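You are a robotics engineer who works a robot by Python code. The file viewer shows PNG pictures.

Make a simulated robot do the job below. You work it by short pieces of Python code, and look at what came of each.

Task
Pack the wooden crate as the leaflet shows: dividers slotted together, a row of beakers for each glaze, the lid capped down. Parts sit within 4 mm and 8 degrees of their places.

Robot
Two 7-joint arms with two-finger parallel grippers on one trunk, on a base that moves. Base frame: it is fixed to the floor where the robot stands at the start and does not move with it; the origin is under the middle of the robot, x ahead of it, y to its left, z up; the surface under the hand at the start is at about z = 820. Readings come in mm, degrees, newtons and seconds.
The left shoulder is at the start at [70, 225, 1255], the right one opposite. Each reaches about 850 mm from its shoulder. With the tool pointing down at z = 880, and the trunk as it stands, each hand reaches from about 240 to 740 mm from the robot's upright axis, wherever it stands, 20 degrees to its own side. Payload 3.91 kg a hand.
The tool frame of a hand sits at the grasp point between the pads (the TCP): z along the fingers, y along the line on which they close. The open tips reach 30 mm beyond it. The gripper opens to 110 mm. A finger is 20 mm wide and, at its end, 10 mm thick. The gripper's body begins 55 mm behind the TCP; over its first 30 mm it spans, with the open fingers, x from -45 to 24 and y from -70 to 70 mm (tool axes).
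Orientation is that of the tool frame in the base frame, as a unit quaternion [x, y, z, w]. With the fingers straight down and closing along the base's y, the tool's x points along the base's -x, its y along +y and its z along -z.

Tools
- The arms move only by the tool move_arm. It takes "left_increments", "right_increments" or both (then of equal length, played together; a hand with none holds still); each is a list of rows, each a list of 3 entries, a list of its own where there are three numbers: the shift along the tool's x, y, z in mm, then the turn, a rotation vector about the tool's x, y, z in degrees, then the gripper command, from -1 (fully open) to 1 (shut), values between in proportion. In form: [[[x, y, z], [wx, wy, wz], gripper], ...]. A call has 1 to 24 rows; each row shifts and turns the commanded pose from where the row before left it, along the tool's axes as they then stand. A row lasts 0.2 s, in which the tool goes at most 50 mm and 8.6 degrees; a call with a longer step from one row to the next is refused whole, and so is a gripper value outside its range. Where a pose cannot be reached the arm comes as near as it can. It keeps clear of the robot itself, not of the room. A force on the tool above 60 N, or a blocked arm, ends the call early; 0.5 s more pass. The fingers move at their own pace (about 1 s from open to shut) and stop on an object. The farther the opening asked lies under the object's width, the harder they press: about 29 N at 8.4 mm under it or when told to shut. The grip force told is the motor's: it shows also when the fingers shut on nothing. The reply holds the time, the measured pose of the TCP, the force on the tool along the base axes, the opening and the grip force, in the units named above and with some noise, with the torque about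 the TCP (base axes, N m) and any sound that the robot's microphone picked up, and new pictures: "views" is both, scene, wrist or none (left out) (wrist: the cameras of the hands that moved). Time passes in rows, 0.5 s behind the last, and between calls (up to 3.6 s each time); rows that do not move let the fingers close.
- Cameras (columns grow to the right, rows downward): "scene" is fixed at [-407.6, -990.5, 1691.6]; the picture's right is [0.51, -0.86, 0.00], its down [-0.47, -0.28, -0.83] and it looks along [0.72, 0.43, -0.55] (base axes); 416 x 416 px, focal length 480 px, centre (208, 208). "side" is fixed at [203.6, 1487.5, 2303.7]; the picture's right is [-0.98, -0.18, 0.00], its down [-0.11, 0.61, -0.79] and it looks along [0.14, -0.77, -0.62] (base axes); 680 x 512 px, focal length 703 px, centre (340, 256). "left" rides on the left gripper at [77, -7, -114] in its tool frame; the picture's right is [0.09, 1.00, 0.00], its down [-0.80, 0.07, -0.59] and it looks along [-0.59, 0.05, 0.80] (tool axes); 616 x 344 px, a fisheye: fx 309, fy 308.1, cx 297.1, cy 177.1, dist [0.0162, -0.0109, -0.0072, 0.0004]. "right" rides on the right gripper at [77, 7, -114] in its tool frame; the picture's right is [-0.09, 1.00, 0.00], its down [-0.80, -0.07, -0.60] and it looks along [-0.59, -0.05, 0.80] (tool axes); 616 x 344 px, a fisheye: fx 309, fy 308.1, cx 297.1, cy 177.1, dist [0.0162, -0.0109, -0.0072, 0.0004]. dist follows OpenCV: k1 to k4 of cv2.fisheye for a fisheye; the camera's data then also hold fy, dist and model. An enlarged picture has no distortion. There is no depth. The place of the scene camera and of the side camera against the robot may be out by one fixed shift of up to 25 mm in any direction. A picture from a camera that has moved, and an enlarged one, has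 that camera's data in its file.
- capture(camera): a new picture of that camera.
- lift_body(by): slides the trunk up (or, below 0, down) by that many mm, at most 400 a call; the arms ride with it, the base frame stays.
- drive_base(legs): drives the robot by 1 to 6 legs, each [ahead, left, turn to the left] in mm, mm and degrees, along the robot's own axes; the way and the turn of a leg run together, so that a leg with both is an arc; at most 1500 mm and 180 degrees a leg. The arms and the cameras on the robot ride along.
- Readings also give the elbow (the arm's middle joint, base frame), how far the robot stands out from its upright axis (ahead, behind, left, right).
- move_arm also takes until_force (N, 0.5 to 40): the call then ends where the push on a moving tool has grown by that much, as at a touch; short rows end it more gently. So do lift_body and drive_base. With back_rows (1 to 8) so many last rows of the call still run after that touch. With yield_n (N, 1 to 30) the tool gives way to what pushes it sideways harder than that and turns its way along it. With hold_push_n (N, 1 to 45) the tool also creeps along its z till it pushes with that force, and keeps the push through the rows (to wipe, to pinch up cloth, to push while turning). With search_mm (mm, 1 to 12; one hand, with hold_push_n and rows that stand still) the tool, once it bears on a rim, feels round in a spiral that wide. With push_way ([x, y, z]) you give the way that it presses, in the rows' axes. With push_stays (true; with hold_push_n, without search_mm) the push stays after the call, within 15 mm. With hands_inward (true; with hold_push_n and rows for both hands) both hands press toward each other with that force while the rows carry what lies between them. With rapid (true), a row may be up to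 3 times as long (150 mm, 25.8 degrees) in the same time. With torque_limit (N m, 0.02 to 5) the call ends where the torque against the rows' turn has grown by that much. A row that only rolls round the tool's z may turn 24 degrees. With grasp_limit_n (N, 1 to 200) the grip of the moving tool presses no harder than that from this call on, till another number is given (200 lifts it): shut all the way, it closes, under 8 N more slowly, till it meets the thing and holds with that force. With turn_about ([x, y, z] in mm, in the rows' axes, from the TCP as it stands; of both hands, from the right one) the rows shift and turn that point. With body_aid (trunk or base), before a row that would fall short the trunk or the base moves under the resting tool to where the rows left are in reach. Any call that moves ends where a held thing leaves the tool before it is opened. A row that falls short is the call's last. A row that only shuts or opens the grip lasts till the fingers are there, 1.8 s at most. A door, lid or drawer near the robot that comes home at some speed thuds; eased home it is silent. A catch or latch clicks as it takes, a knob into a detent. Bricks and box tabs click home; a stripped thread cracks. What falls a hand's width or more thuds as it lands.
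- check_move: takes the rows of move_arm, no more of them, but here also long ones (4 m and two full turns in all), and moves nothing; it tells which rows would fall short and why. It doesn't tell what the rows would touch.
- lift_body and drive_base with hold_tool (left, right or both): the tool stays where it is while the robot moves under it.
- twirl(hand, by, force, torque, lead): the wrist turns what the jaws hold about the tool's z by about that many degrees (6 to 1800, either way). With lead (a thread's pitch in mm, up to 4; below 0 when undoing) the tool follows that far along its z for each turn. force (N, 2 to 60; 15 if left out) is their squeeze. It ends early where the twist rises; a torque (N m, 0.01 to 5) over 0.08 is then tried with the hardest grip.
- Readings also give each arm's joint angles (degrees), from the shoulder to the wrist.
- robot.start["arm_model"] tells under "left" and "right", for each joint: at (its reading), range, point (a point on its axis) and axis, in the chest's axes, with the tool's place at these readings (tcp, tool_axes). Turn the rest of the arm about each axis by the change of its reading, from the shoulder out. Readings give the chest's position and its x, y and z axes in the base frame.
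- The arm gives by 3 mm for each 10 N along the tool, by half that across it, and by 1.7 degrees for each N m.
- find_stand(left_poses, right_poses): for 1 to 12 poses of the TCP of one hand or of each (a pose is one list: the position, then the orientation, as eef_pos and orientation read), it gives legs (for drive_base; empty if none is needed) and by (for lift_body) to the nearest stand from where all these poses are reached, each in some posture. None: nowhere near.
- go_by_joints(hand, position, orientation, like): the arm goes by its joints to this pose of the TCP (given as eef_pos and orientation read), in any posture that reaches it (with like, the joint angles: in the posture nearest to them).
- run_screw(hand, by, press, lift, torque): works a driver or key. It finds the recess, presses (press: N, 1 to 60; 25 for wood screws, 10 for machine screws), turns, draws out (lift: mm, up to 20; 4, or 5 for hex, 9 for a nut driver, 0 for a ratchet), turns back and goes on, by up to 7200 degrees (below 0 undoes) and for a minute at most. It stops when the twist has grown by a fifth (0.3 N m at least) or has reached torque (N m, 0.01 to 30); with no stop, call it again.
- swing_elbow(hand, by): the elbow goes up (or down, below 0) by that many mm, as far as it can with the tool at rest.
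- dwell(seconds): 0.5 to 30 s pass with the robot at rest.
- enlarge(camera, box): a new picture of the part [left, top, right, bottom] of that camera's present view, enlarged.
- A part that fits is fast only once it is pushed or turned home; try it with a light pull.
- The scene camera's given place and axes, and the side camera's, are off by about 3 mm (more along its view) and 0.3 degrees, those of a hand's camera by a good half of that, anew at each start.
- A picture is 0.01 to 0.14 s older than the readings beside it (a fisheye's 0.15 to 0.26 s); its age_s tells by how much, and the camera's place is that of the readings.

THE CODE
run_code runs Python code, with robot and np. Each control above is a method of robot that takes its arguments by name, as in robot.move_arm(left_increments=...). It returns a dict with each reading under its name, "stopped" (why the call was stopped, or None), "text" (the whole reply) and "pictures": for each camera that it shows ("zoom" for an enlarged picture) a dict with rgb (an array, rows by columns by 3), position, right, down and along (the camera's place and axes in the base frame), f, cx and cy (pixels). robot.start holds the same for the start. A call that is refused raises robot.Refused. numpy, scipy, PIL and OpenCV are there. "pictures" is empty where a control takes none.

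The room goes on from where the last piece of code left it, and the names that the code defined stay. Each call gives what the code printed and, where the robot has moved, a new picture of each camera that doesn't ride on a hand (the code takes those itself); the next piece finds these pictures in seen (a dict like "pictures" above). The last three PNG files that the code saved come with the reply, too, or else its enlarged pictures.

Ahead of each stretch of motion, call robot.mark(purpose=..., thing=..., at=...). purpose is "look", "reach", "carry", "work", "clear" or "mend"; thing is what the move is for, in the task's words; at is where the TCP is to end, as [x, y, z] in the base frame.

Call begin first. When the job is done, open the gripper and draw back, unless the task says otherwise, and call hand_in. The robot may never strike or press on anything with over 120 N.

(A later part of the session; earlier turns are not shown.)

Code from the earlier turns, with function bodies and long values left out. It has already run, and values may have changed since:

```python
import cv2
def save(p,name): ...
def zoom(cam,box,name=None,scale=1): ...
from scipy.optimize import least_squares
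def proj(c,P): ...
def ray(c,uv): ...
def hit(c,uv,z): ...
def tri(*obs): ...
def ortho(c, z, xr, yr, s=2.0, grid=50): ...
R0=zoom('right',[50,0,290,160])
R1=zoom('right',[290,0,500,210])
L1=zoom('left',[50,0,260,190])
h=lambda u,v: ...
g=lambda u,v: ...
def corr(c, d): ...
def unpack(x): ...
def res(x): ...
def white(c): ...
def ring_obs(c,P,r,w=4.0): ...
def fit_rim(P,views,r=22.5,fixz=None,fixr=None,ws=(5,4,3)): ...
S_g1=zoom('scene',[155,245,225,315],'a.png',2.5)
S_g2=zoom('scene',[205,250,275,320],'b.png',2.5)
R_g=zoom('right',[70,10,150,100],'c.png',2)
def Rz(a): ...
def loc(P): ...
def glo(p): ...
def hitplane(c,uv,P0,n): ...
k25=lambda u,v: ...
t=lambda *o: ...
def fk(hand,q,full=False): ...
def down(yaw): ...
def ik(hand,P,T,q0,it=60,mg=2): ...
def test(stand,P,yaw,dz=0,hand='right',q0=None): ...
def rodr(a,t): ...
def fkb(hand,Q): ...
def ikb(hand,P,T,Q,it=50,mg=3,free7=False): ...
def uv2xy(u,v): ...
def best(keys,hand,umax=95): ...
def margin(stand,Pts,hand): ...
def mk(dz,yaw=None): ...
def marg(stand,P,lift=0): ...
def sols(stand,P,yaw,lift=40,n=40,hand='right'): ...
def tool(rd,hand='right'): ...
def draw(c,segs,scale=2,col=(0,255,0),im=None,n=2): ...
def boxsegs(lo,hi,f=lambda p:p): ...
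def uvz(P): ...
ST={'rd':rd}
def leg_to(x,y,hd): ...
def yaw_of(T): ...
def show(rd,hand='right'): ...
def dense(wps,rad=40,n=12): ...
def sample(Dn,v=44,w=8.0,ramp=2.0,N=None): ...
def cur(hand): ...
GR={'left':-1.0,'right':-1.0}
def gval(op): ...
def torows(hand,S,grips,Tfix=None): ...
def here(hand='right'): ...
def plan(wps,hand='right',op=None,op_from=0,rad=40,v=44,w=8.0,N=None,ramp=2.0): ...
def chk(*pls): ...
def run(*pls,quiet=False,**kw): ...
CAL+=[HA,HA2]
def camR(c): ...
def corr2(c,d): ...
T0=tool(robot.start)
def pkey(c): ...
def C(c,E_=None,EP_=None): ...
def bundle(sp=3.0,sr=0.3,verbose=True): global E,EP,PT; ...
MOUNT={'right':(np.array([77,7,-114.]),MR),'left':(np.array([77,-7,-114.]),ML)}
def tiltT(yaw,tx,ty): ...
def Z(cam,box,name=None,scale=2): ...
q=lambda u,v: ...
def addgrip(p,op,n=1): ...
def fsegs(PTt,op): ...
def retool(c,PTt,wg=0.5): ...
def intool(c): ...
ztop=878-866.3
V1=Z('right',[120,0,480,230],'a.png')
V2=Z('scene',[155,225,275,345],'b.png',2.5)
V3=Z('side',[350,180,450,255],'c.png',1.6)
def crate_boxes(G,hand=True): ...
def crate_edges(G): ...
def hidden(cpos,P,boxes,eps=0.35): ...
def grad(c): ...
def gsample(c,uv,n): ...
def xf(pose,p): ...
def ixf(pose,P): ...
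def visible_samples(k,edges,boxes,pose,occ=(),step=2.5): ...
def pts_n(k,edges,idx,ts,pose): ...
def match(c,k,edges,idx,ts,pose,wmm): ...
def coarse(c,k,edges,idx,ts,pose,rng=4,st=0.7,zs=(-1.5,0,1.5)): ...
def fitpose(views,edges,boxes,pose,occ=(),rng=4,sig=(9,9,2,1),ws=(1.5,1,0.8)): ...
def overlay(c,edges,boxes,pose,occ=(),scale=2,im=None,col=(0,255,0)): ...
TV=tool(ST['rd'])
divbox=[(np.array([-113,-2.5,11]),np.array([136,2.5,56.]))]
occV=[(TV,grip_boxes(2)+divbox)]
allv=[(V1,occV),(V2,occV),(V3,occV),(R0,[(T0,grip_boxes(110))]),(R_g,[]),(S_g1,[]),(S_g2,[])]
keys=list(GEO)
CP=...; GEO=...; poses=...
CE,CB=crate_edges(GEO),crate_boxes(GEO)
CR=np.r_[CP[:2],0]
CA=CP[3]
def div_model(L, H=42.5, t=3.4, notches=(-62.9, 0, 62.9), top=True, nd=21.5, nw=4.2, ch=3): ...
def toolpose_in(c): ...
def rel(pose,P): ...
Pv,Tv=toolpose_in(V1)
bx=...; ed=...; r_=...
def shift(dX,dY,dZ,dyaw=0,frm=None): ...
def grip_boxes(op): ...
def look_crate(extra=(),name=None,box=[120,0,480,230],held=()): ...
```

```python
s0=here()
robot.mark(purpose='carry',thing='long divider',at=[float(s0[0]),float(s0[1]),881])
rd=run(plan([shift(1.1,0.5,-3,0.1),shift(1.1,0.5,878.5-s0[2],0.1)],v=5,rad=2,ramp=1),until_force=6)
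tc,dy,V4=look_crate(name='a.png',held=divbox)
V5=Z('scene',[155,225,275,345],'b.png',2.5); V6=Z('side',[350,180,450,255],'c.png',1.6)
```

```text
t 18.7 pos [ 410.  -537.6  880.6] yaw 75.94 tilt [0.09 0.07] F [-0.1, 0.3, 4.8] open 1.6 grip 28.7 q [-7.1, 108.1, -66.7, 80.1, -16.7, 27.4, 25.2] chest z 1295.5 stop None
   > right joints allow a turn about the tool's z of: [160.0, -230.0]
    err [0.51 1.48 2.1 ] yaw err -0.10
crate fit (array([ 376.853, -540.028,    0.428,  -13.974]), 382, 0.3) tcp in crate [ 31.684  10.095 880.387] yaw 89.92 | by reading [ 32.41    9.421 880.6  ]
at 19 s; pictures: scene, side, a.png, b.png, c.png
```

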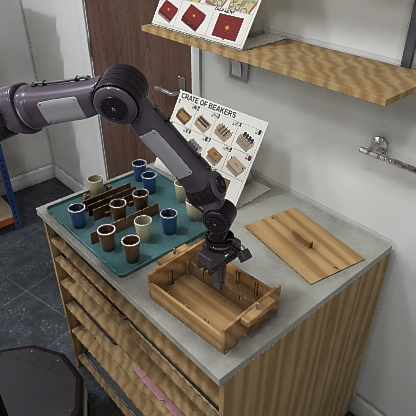

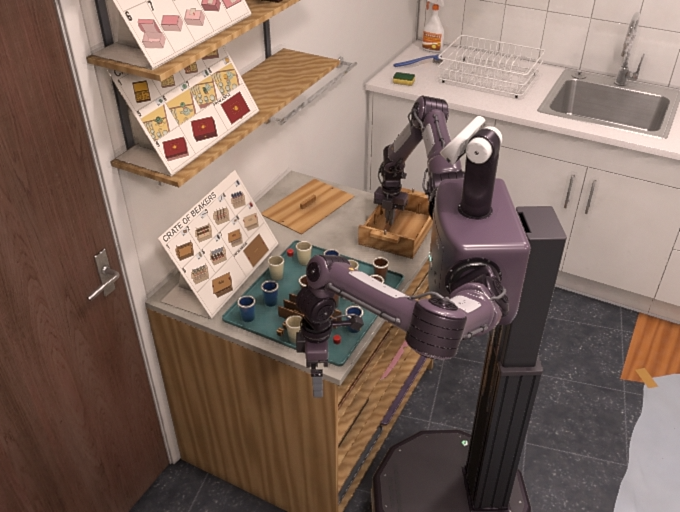

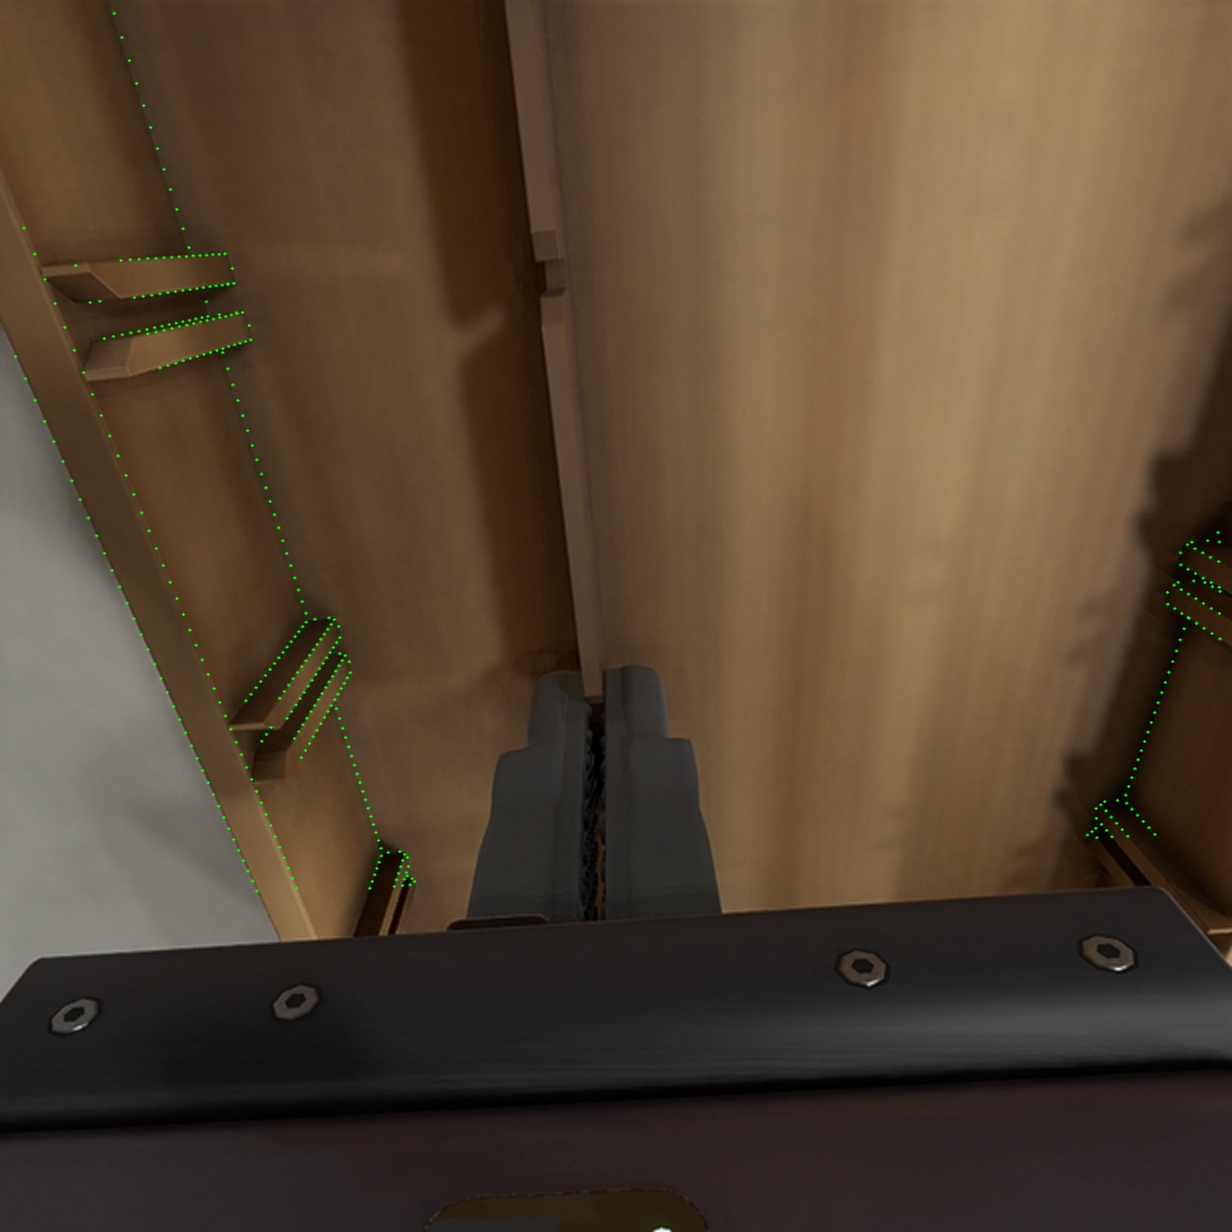

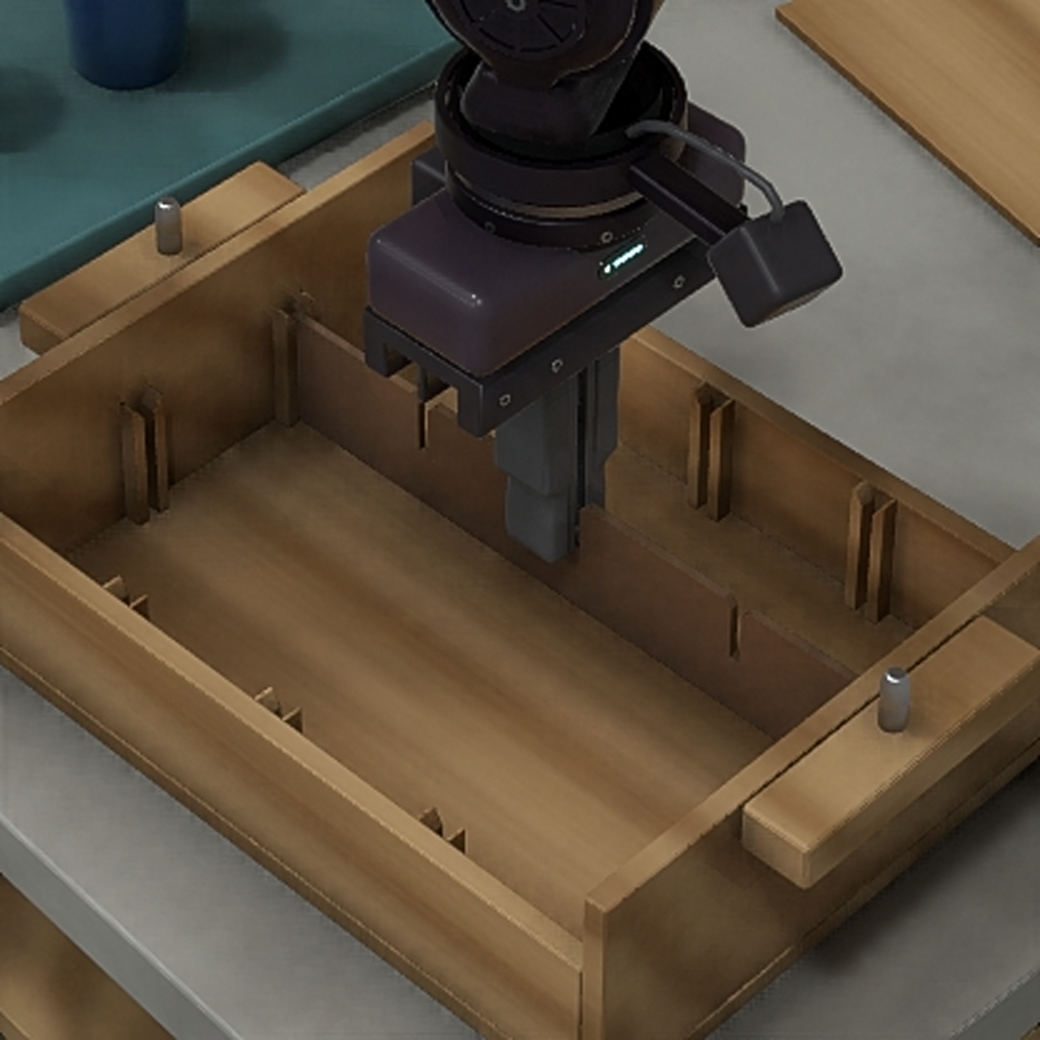

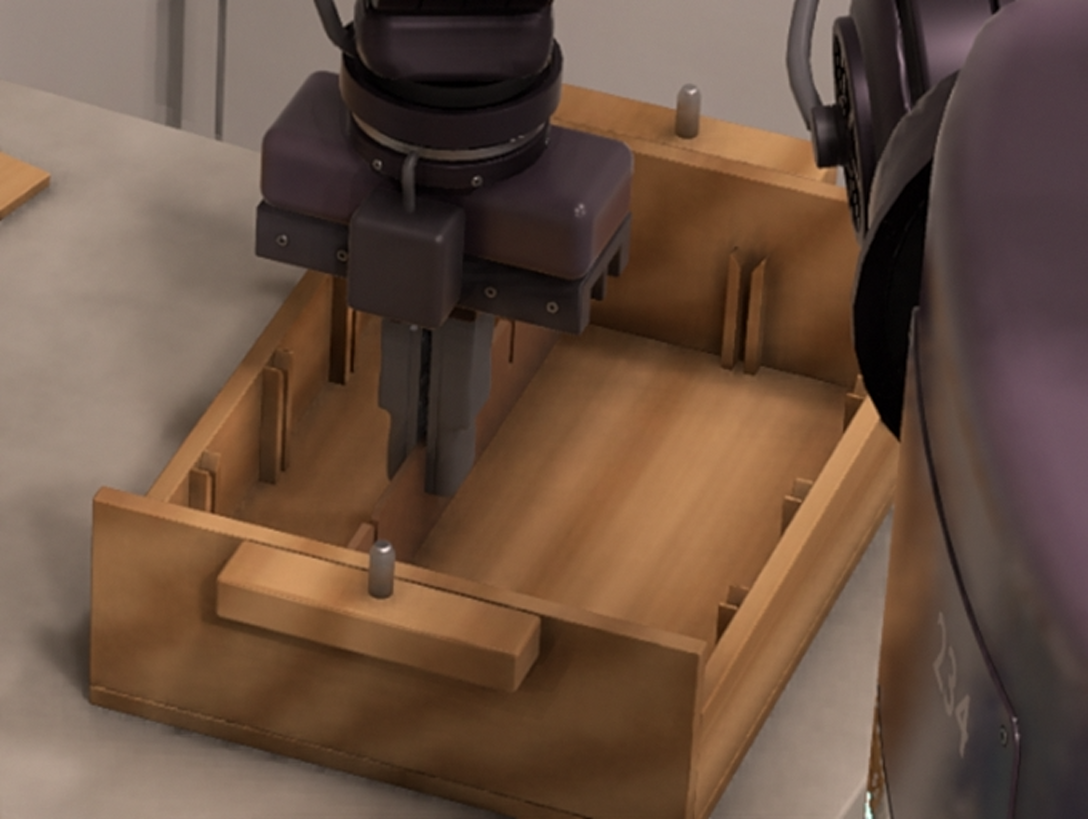

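```python
def release_and_lift(op,dz,v=30):
    """open, then the first part of the way up"""
    p=plan([shift(0,0,dz)],op=op,v=v); p['rows']=[[[0,0,0],[0,0,0],gval(op)]]+p['rows']; return p
def withopen(p,op):
    p['rows']=[[[0,0,0],[0,0,0],gval(op)]]+p['rows']; return p
LD=div_model(246)
pB=fitpose([CAL[9],R1,L1,CAL[12]],*LD,np.r_[513.7,-147.8,866.3,-107.7],[(T0,grip_boxes(110))],rng=0,ws=(2,1.2,1))
print(pB); pB=pB[0]; yB=pB[3]+90; gB=pB[:3]-30*Rz(yB)[:,0]
s0=here()
p=withopen(plan([(s0[0],s0[1],975,s0[3]),(*(s0[:2]*.5+gB[:2]*.5),990,120),(gB[0],gB[1],975,yB+180),(gB[0],gB[1],918,yB+180)],op=16,rad=35),16)
chk(p); print(p['S'].round(1))
```

```text
(array([ 515.187, -148.493,  866.592, -107.617]), 875, 0.38)
17 rows; every row is in reach
[[ 410.  -537.6  891.2   75.9]
 [ 410.  -537.6  923.1   75.9]
 [ 411.3 -531.   964.4   77.4]
 [ 417.8 -497.2  978.    84.9]
 [ 424.5 -462.3  980.7   92.6]
 [ 431.2 -427.3  983.3  100.3]
 [ 437.9 -392.4  985.9  108.1]
 [ 444.7 -357.3  988.3  115.8]
 [ 451.5 -321.7  988.4  123.6]
 [ 458.5 -285.5  986.   131.3]
 [ 465.5 -249.1  983.3  139. ]
 [ 472.5 -212.8  980.5  146.8]
 [ 479.5 -176.4  977.8  154.5]
 [ 485.8 -143.4  960.   161.5]
 [ 486.6 -139.4  928.6  162.4]
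 [ 486.6 -139.4  918.   162.4]]
at 19 s; pictures: scene, side
```

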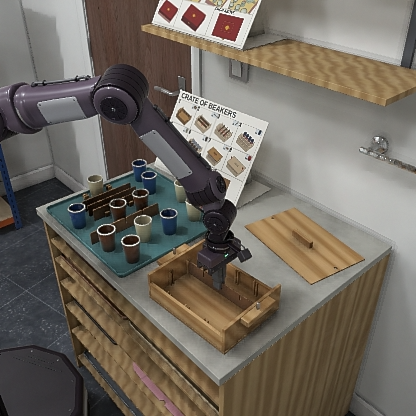

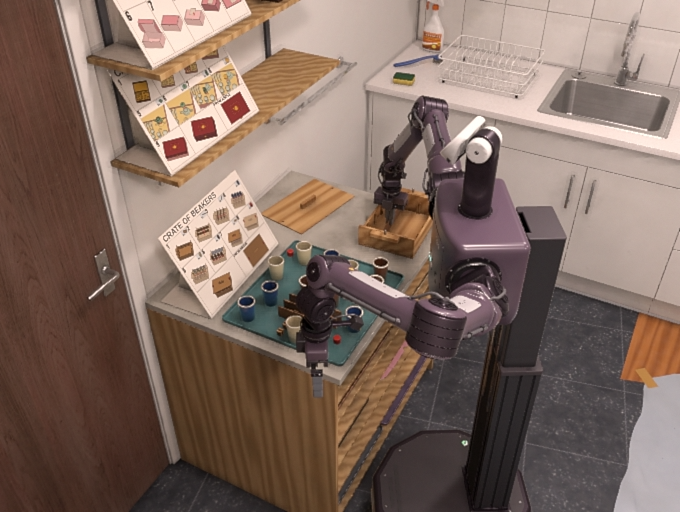

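```python
def letgo(op,thing,**kw):
    s=here(); robot.mark(purpose='clear',thing=thing,at=[float(v) for v in s[:3]])
    rd=ST['rd']=robot.move_arm(right_increments=[[[0,0,0],[0,0,0],gval(op)]],**kw); GR['right']=gval(op); show(rd); return rd
letgo(16,'long divider')
s0=here()
p=plan([(s0[0],s0[1],975,s0[3]),(*(s0[:2]*.5+gB[:2]*.5),990,120),(gB[0],gB[1],975,yB+180),(gB[0],gB[1],920,yB+180)],rad=35)
robot.mark(purpose='reach',thing='long divider',at=[float(gB[0]),float(gB[1]),877])
rd=run(p)
def look_div(model,pose,name=None,box=[190,0,430,230]):
    v=Z('right',box); P_,T_=toolpose_in(v); oc=[((P_,T_),grip_boxes(ST['rd']['right_opening']))]
    r_=fitpose([v],*model,pose,oc,rng=3,sig=(4,4,0.5,.5))
    if name: save(overlay(v,*model,r_[0],oc),name)
    ct=T_.T@(r_[0][:3]-P_); dy=(r_[0][3]+90-yaw_of(T_)+90)%180-90
    print('divider fit',r_,'centre in tool',ct,'yaw off %.2f'%dy); return ct,dy,v
ct,dy,HB=look_div(LD,pB,'a.png')
V5=Z('scene',[155,225,275,345],'b.png',2)
```

```text
t 21.0 pos [ 410.7 -538.5  878.3] yaw 76.03 tilt [-0.07  0.09] F [0.2, -0.5, 0.4] open 15.9 grip 0.1 q [-7.3, 108.0, -66.5, 79.8, -17.0, 27.5, 25.1] chest z 1295.0 stop None
   > right joints allow a turn about the tool's z of: [160.0, -230.0]
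t 25.4 pos [ 483.6 -140.2  916.4] yaw 162.39 tilt [ 0.08 -0.24] F [0.8, -0.1, 0.0] open 15.9 grip 0.0 q [-45.7, 131.4, 3.0, 127.5, -34.3, -3.4, -5.7] chest z 1296.1 stop None
   > right joints allow a turn about the tool's z of: [190.0, -170.0]
    err [-2.99 -0.79 -3.6 ] yaw err 0.01
divider fit (array([ 510.648, -145.737,  842.979, -107.628]), 169, 0.35) centre in tool [27.411 -3.076 73.97 ] yaw off -0.02
at 25 s; pictures: scene, side, a.png, b.png
```

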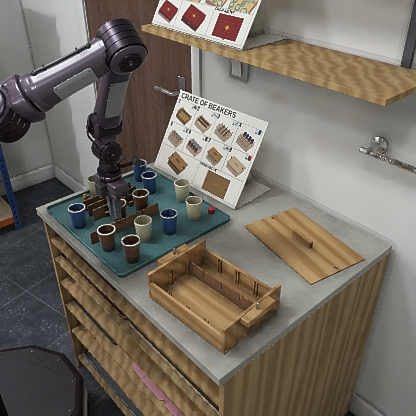

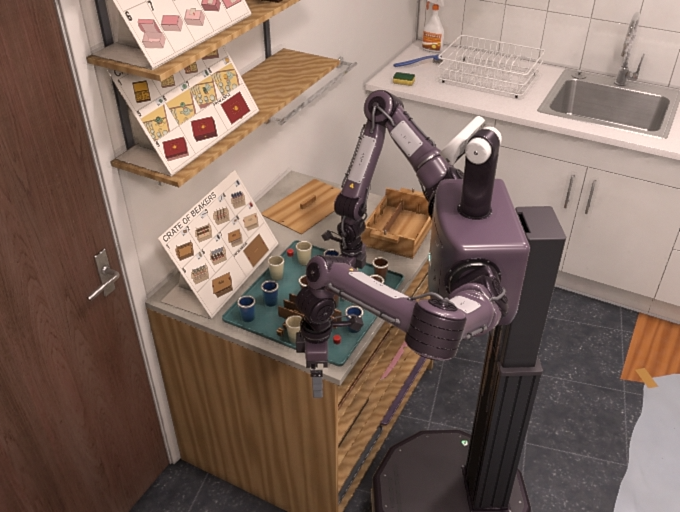

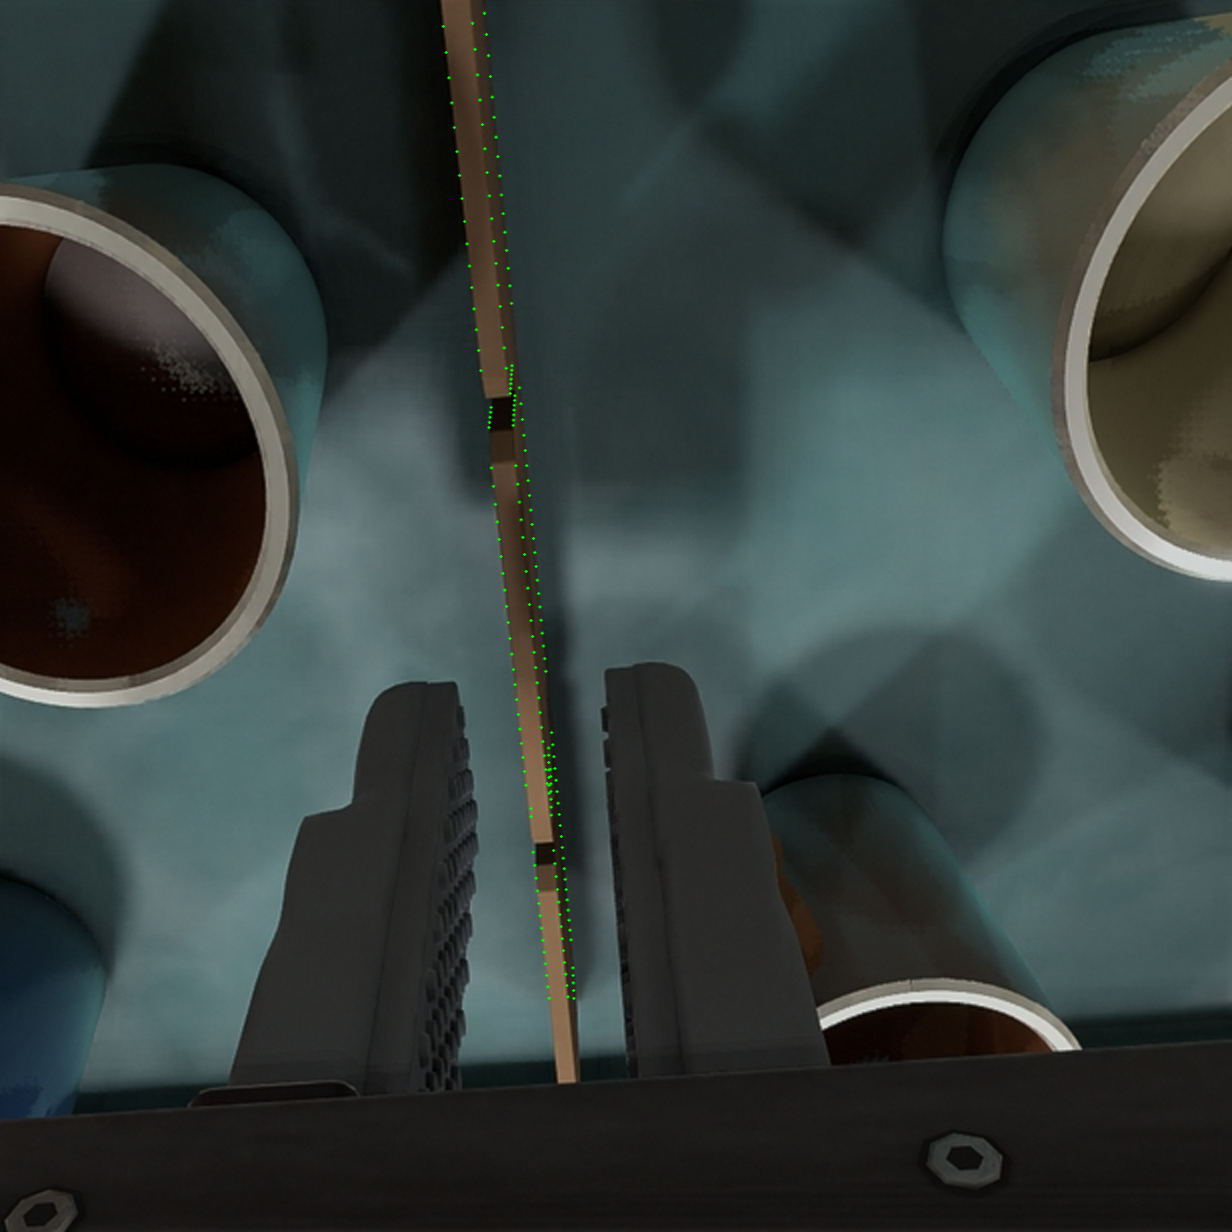

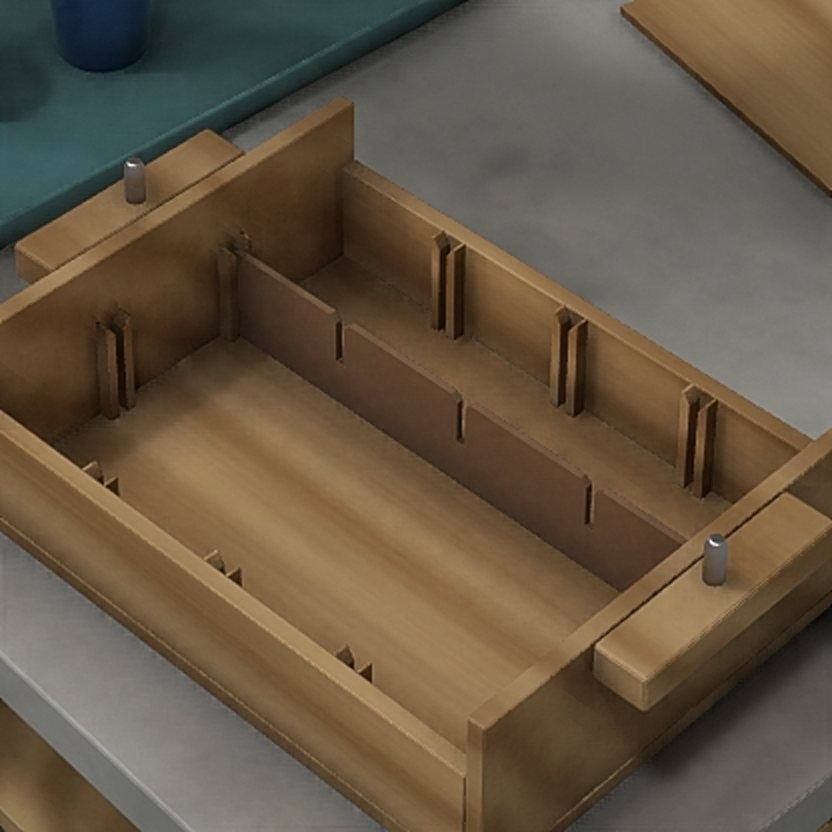

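```python
def fitpose(views,edges,boxes,pose,occ=(),rng=4,sig=(9,9,2,1),ws=(1.5,1,0.8),zs=(-1.5,0,1.5)):
    pose=np.array(pose,float); p0=pose.copy(); ks=[C(c) for c in views]
    vs=[visible_samples(k,edges,boxes,pose,occ) for k in ks]
    if rng: pose=coarse(views[0],ks[0],edges,*vs[0],pose,rng,zs=zs)
    for w in ws:
        ms=[match(c,k,edges,*v,pose,w) for c,k,v in zip(views,ks,vs)]
        def f(x):
            o=np.concatenate([((pts_n(k,edges,m[0],m[1],x)[1]-m[2])*m[3]).sum(1)*m[4] for k,m in zip(ks,ms)])
            return np.r_[np.sign(o)*0.6*np.sqrt(np.log1p((o/0.6)**2)),(x-p0)/sig]
        s=least_squares(f,pose); pose=s.x
    return pose,sum(len(m[0]) for m in ms),round(float(np.median(np.abs(s.fun))),2)
def look_div(model,pose,name=None,box=[190,0,430,230]):
    v=Z('right',box); P_,T_=toolpose_in(v); oc=[((P_,T_),grip_boxes(ST['rd']['right_opening']))]
    r_=fitpose([v],*model,pose,oc,rng=3,sig=(1,1,0.02,.1),zs=(0,))
    if name: save(overlay(v,*model,r_[0],oc),name)
    ct=T_.T@(r_[0][:3]-P_); dy=(r_[0][3]+90-yaw_of(T_)+90)%180-90
    print('divider fit',r_,'centre in tool',ct,'yaw off %.2f'%dy); return ct,dy,v
LD=div_model(246,t=3.0)
ct,dy,HB=look_div(LD,pB,'a.png')
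P_,T_=toolpose_in(HB)
for u in[(457,5),(495,385),(503,463),(541,838),(548,892),(568,1078)]: print(T_.T@(hit(C(HB),h(*u),866.5)-P_))
```

```text
divider fit (array([ 515.915, -148.656,  866.592, -107.653]), 169, 0.28) centre in tool [33.376 -1.8   50.376] yaw off -0.05
[73.612 -1.595 50.573]
[37.321 -1.736 50.479]
[28.373 -1.747 50.456]
[-24.881  -1.878  50.317]
[-34.349  -1.674  50.294]
[-71.602  -1.55   50.198]
at 25 s; pictures: a.png
```

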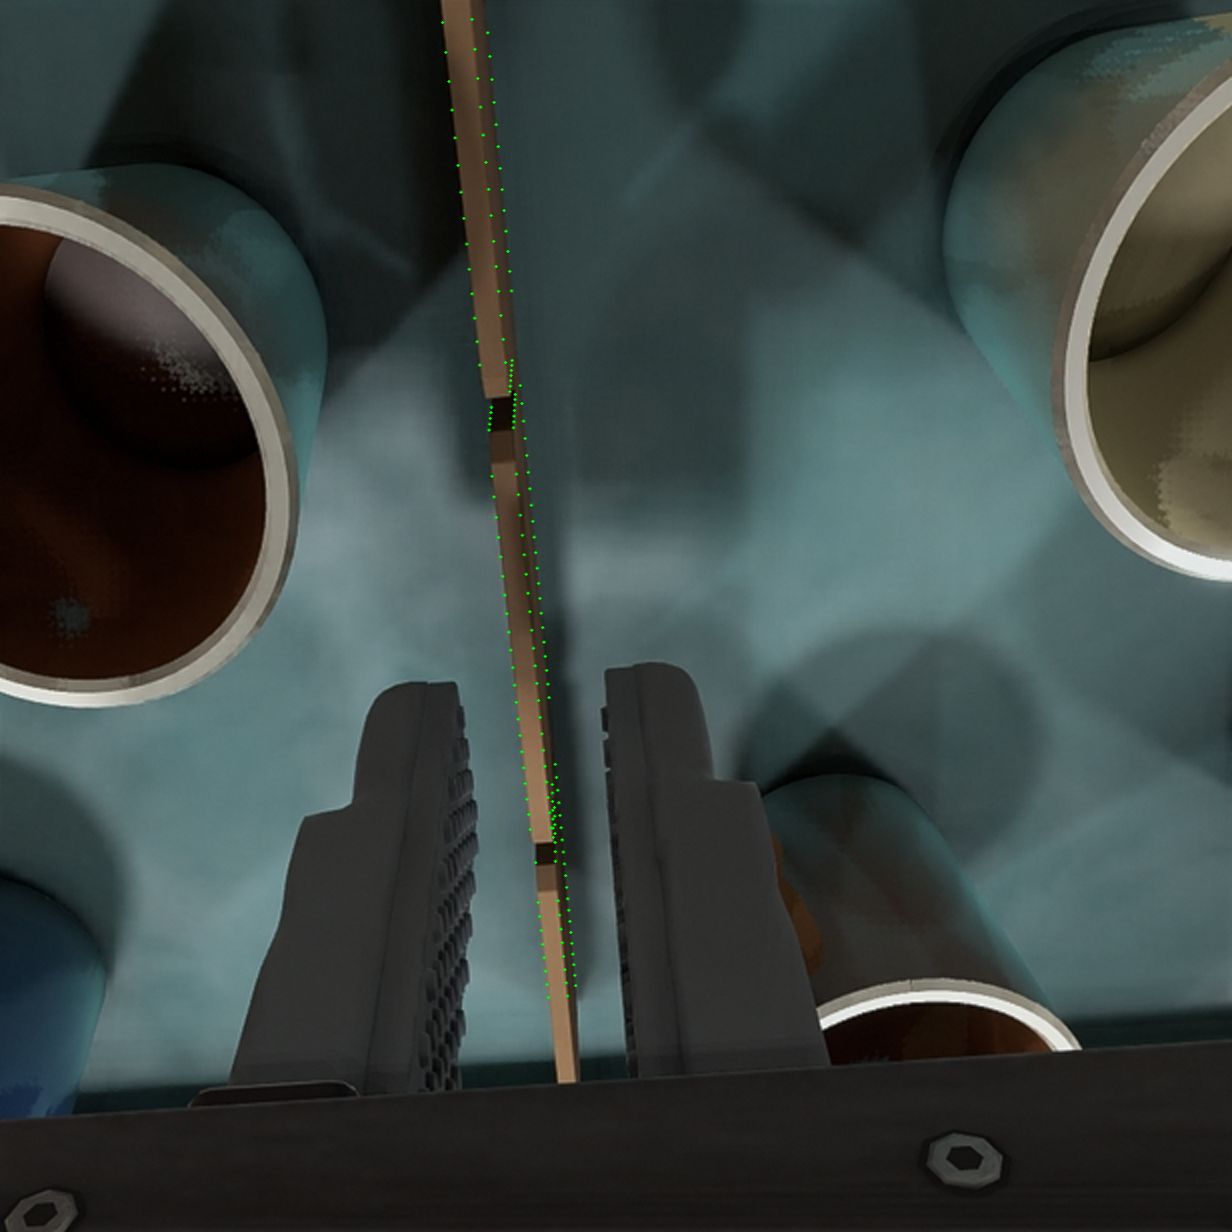

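```python
def tshift(d,dyaw=0):
    s=here(); return np.r_[s[:3]+down(s[3])@np.array(d,float),s[3]+dyaw]
rd=run(addgrip(plan([tshift([3,-1.75,12]),tshift([3,-1.75,39])],v=18,rad=8),0))
GB=Z('right',[230,0,370,200],'c.png')
g_=here(); tgt=glo([-31.45,30,963])
p=plan([(g_[0],g_[1],990,g_[3]),(*(g_[:2]*.7+tgt[:2]*.3),1003,g_[3]-26),(*tgt[:2],998,CA+90),(*tgt,CA+90)],rad=28)
assert 0.5<rd['right_opening']<4
robot.mark(purpose='carry',thing='long divider',at=[float(tgt[0]),float(tgt[1]),881])
rd=run(p)
divboxB=[(np.array([-95,-2.5,10]),np.array([155,2.5,56.]))]
divA=[((CR,Rz(CA)),[(np.array([29.5,-123,827]),np.array([33.5,123,870.]))])]
tc,dy,V1=look_crate(name='a.png',held=divboxB,extra=divA)
V2=Z('scene',[145,230,275,360],'b.png',2.5); V3=Z('side',[350,180,450,255])
```

```text
t 27.5 pos [ 487.1 -138.8  880.4] yaw 162.39 tilt [-0.08  0.24] F [0.4, 0.4, 0.5] open 1.9 grip 29.0 q [-56.0, 131.9, 6.7, 122.3, -30.4, -5.7, -6.8] chest z 1296.1 stop None
   > right joints allow a turn about the tool's z of: [180.0, -170.0]
    err [0.11 0.64 3.  ] yaw err 0.00
t 31.3 pos [ 353.9 -501.2  963.5] yaw 76.19 tilt [ 0.03 -0.41] F [0.1, 0.2, 0.0] open 1.9 grip 28.6 q [16.7, 126.6, -83.8, 101.5, -23.9, 23.9, 19.2] chest z 1295.0 stop None
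   > right joints allow a turn about the tool's z of: [170.0, -230.0]
    err [0.97 1.13 0.5 ] yaw err 0.05
crate fit (array([ 376.617, -539.781,    1.327,  -13.854]), 975, 0.3) tcp in crate [-30.256  31.442 963.318] yaw 90.05 | by reading [-30.774  31.329 963.5  ]
at 31 s; pictures: scene, side, c.png, a.png, b.png
```

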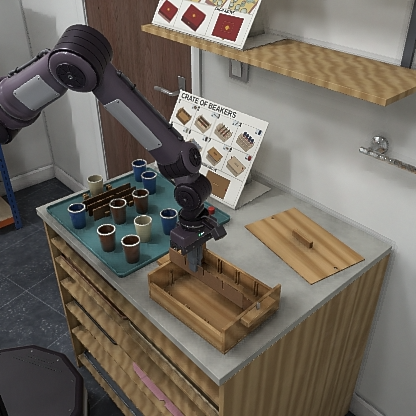

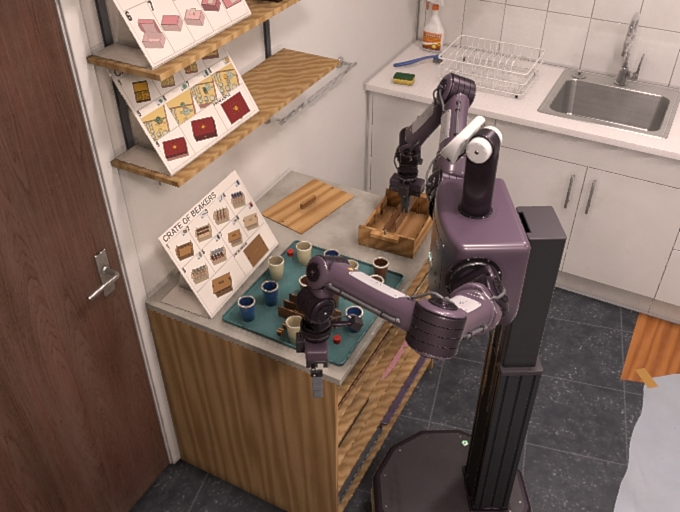

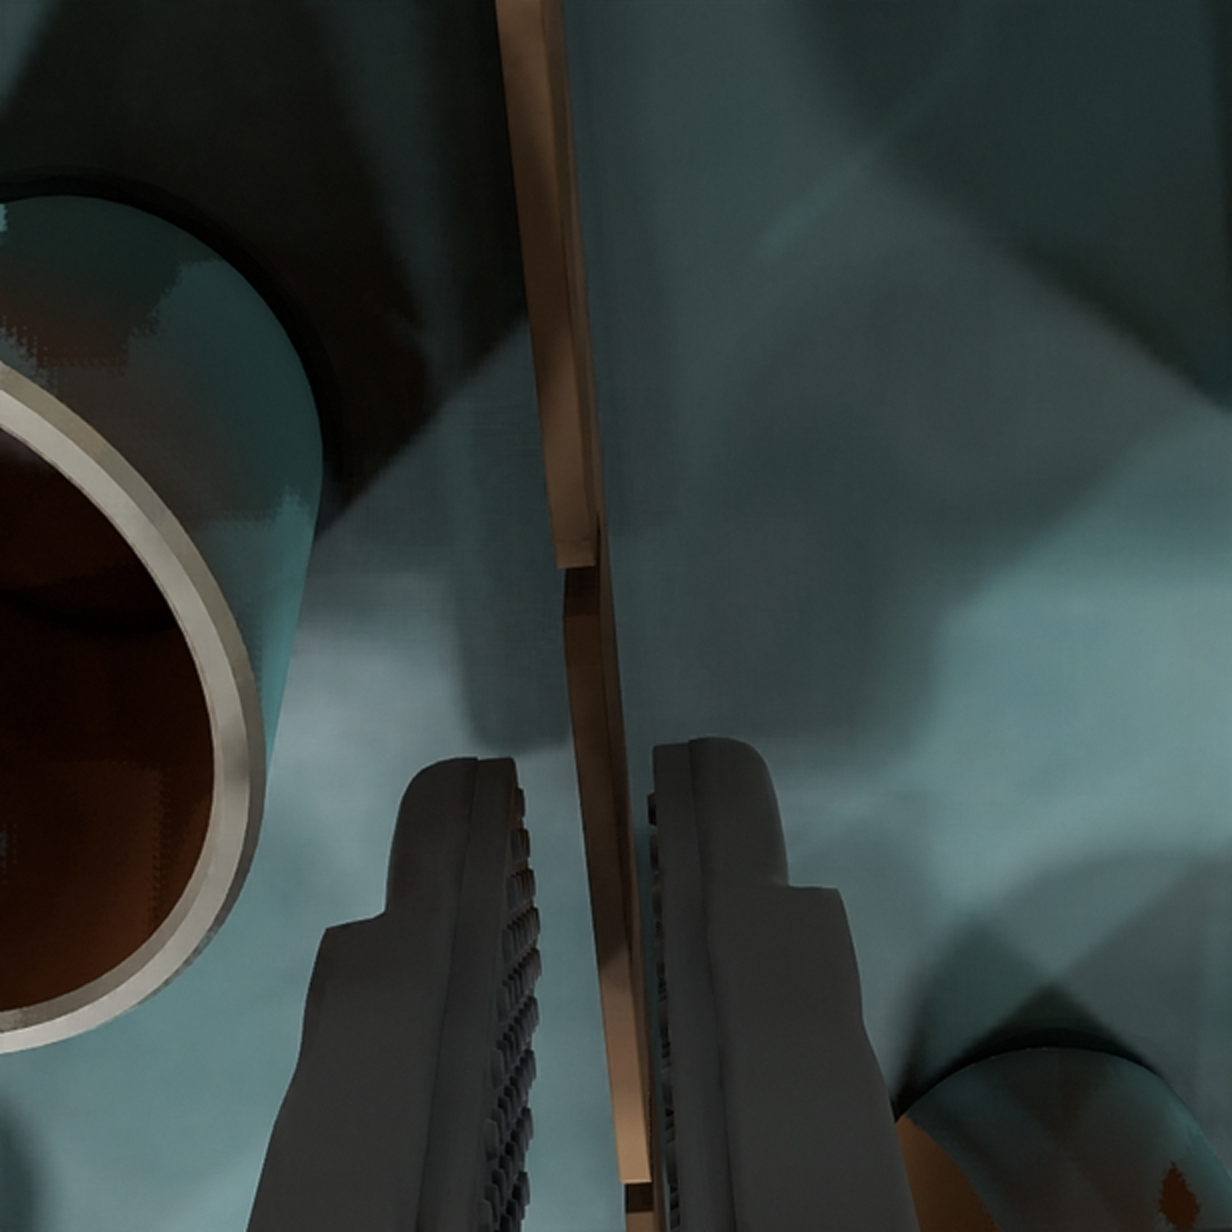

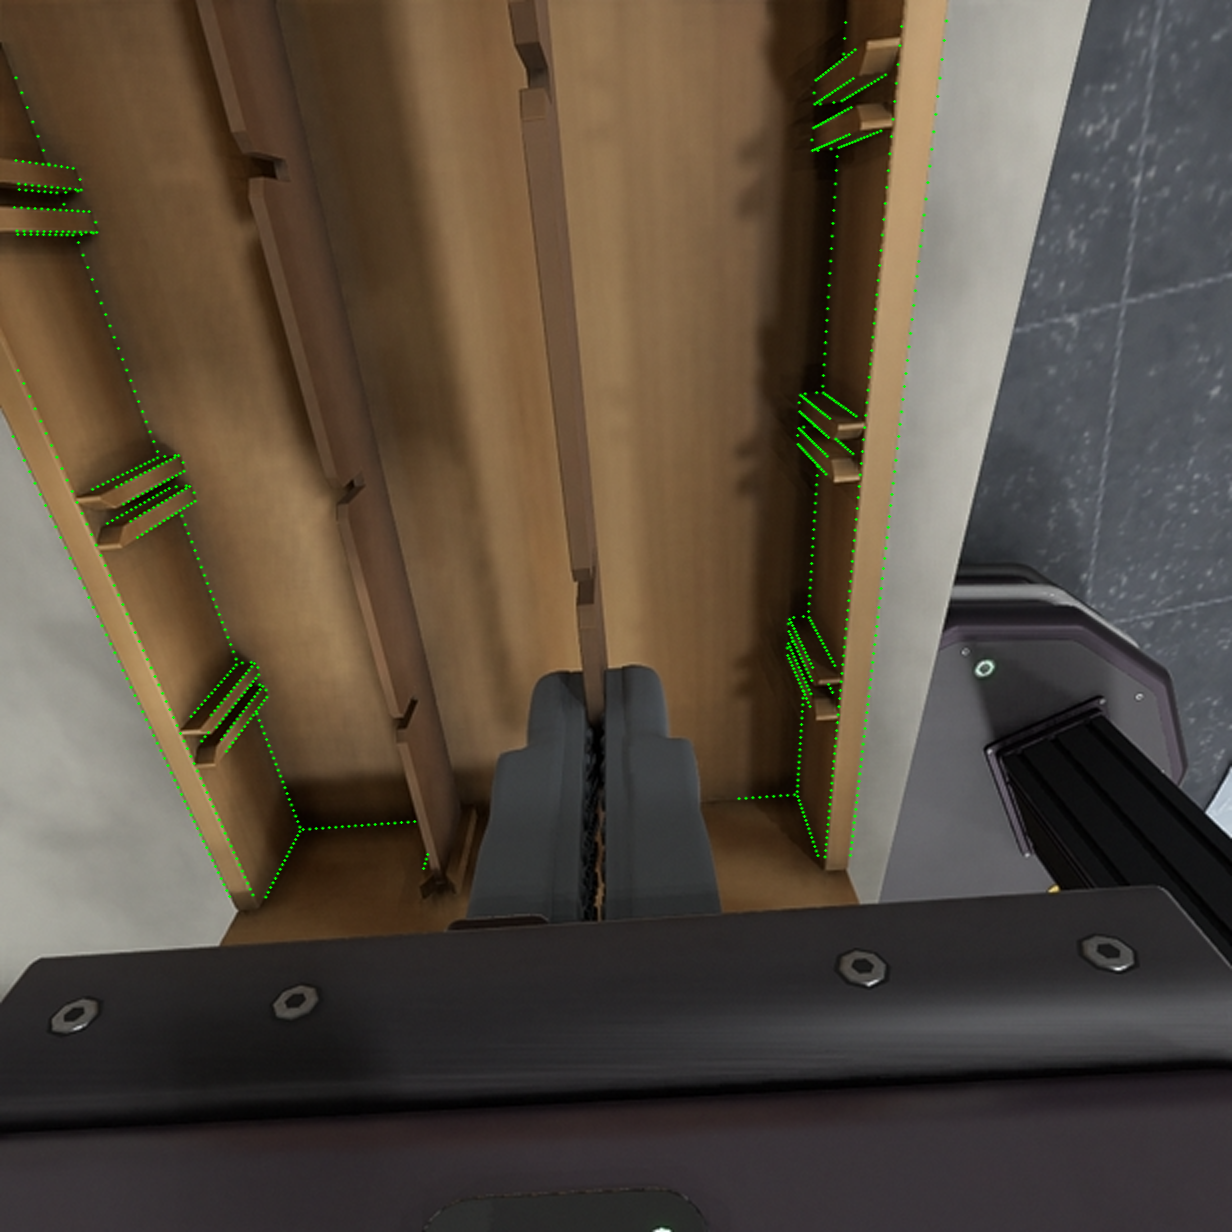

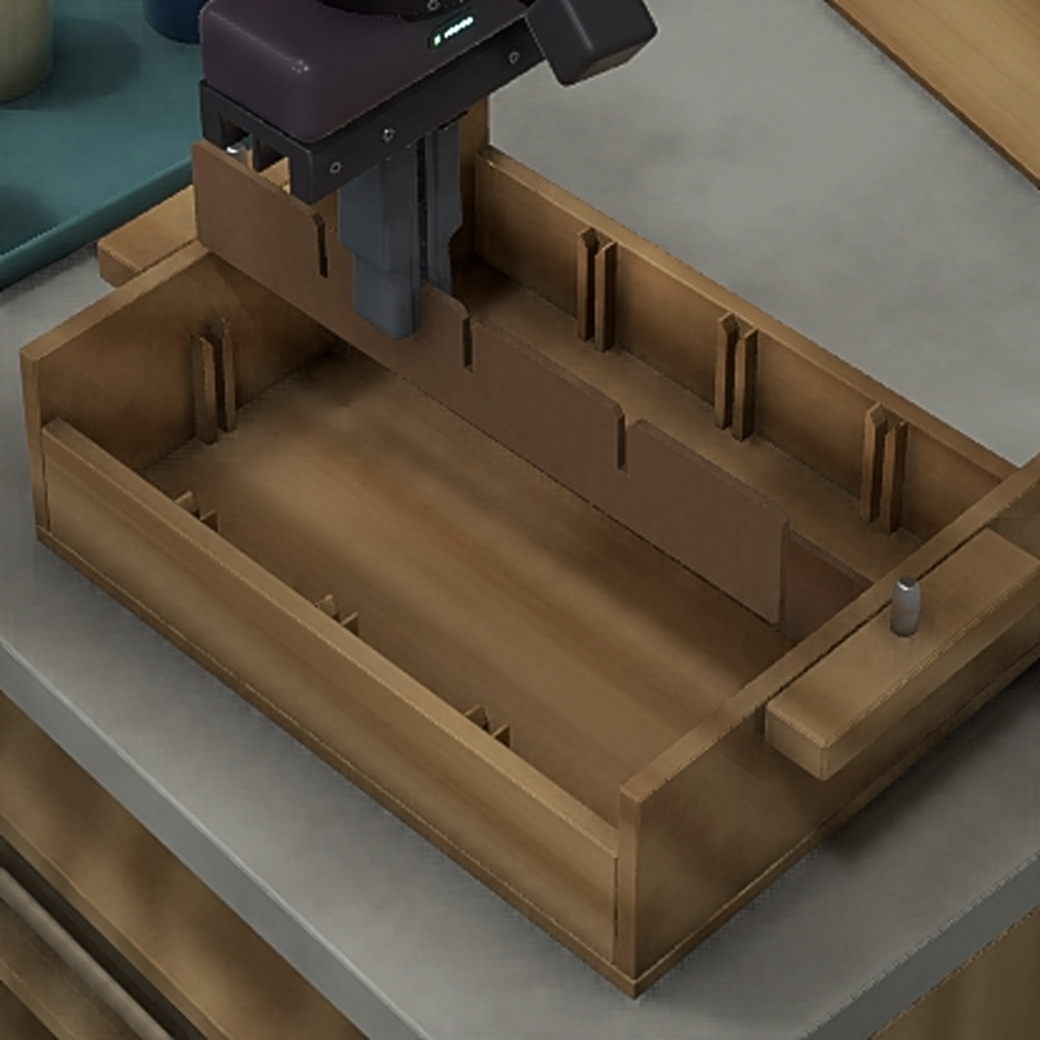

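```python
TV=tool(ST['rd'])
tc,dy,V1=look_crate(held=divboxB,extra=divA)
zt=880.4-866.4
for zt_ in (zt,zt+1): print([hit(intool(V1),h(*u),zt_).round(2).tolist() for u in[(526,41),(532,88),(535,118),(582,569),(586,602),(589,627)]])
V2=Z('scene',[145,230,275,360]); V3=Z('side',[350,180,450,255],'b.png',1.6)
oc=[(TV,grip_boxes(2)+divboxB)]+divA
pc=fitpose([V2,V3],CE,CB,CP,oc,rng=0,sig=(2,2,1,.3)); print(pc)
p0=np.r_[TV[0]+TV[1]@[30,0,zt],yaw_of(TV[1])-90]
r_=fitpose([V2,V3],*LD,p0,[(TV,grip_boxes(2))],rng=0,ws=(2,1.5,1)); print(r_,rel(pc[0],r_[0][:3]))
save(overlay(V2,*LD,r_[0],[(TV,grip_boxes(2))],2.5),'a.png')
```

```text
crate fit (array([ 376.619, -539.782,    1.329,  -13.85 ]), 972, 0.3) tcp in crate [-30.257  31.445 963.316] yaw 90.04 | by reading [-30.774  31.329 963.5  ]
[[94.34, 0.1, 14.0], [90.39, 0.22, 14.0], [87.77, 0.21, 14.0], [34.52, 0.21, 14.0], [29.2, 0.3, 14.0], [24.99, 0.36, 14.0]]
[[94.48, 0.04, 15.0], [90.5, 0.17, 15.0], [87.86, 0.15, 15.0], [34.19, 0.15, 15.0], [28.83, 0.24, 15.0], [24.59, 0.31, 15.0]]
(array([ 375.924, -539.04 ,    0.126,  -13.874]), 2792, 0.33)
(array([ 347.643, -529.691,  950.311,  -13.556]), 389, 0.3) [-29.698   2.294 950.185]
at 31 s; pictures: b.png, a.png
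```

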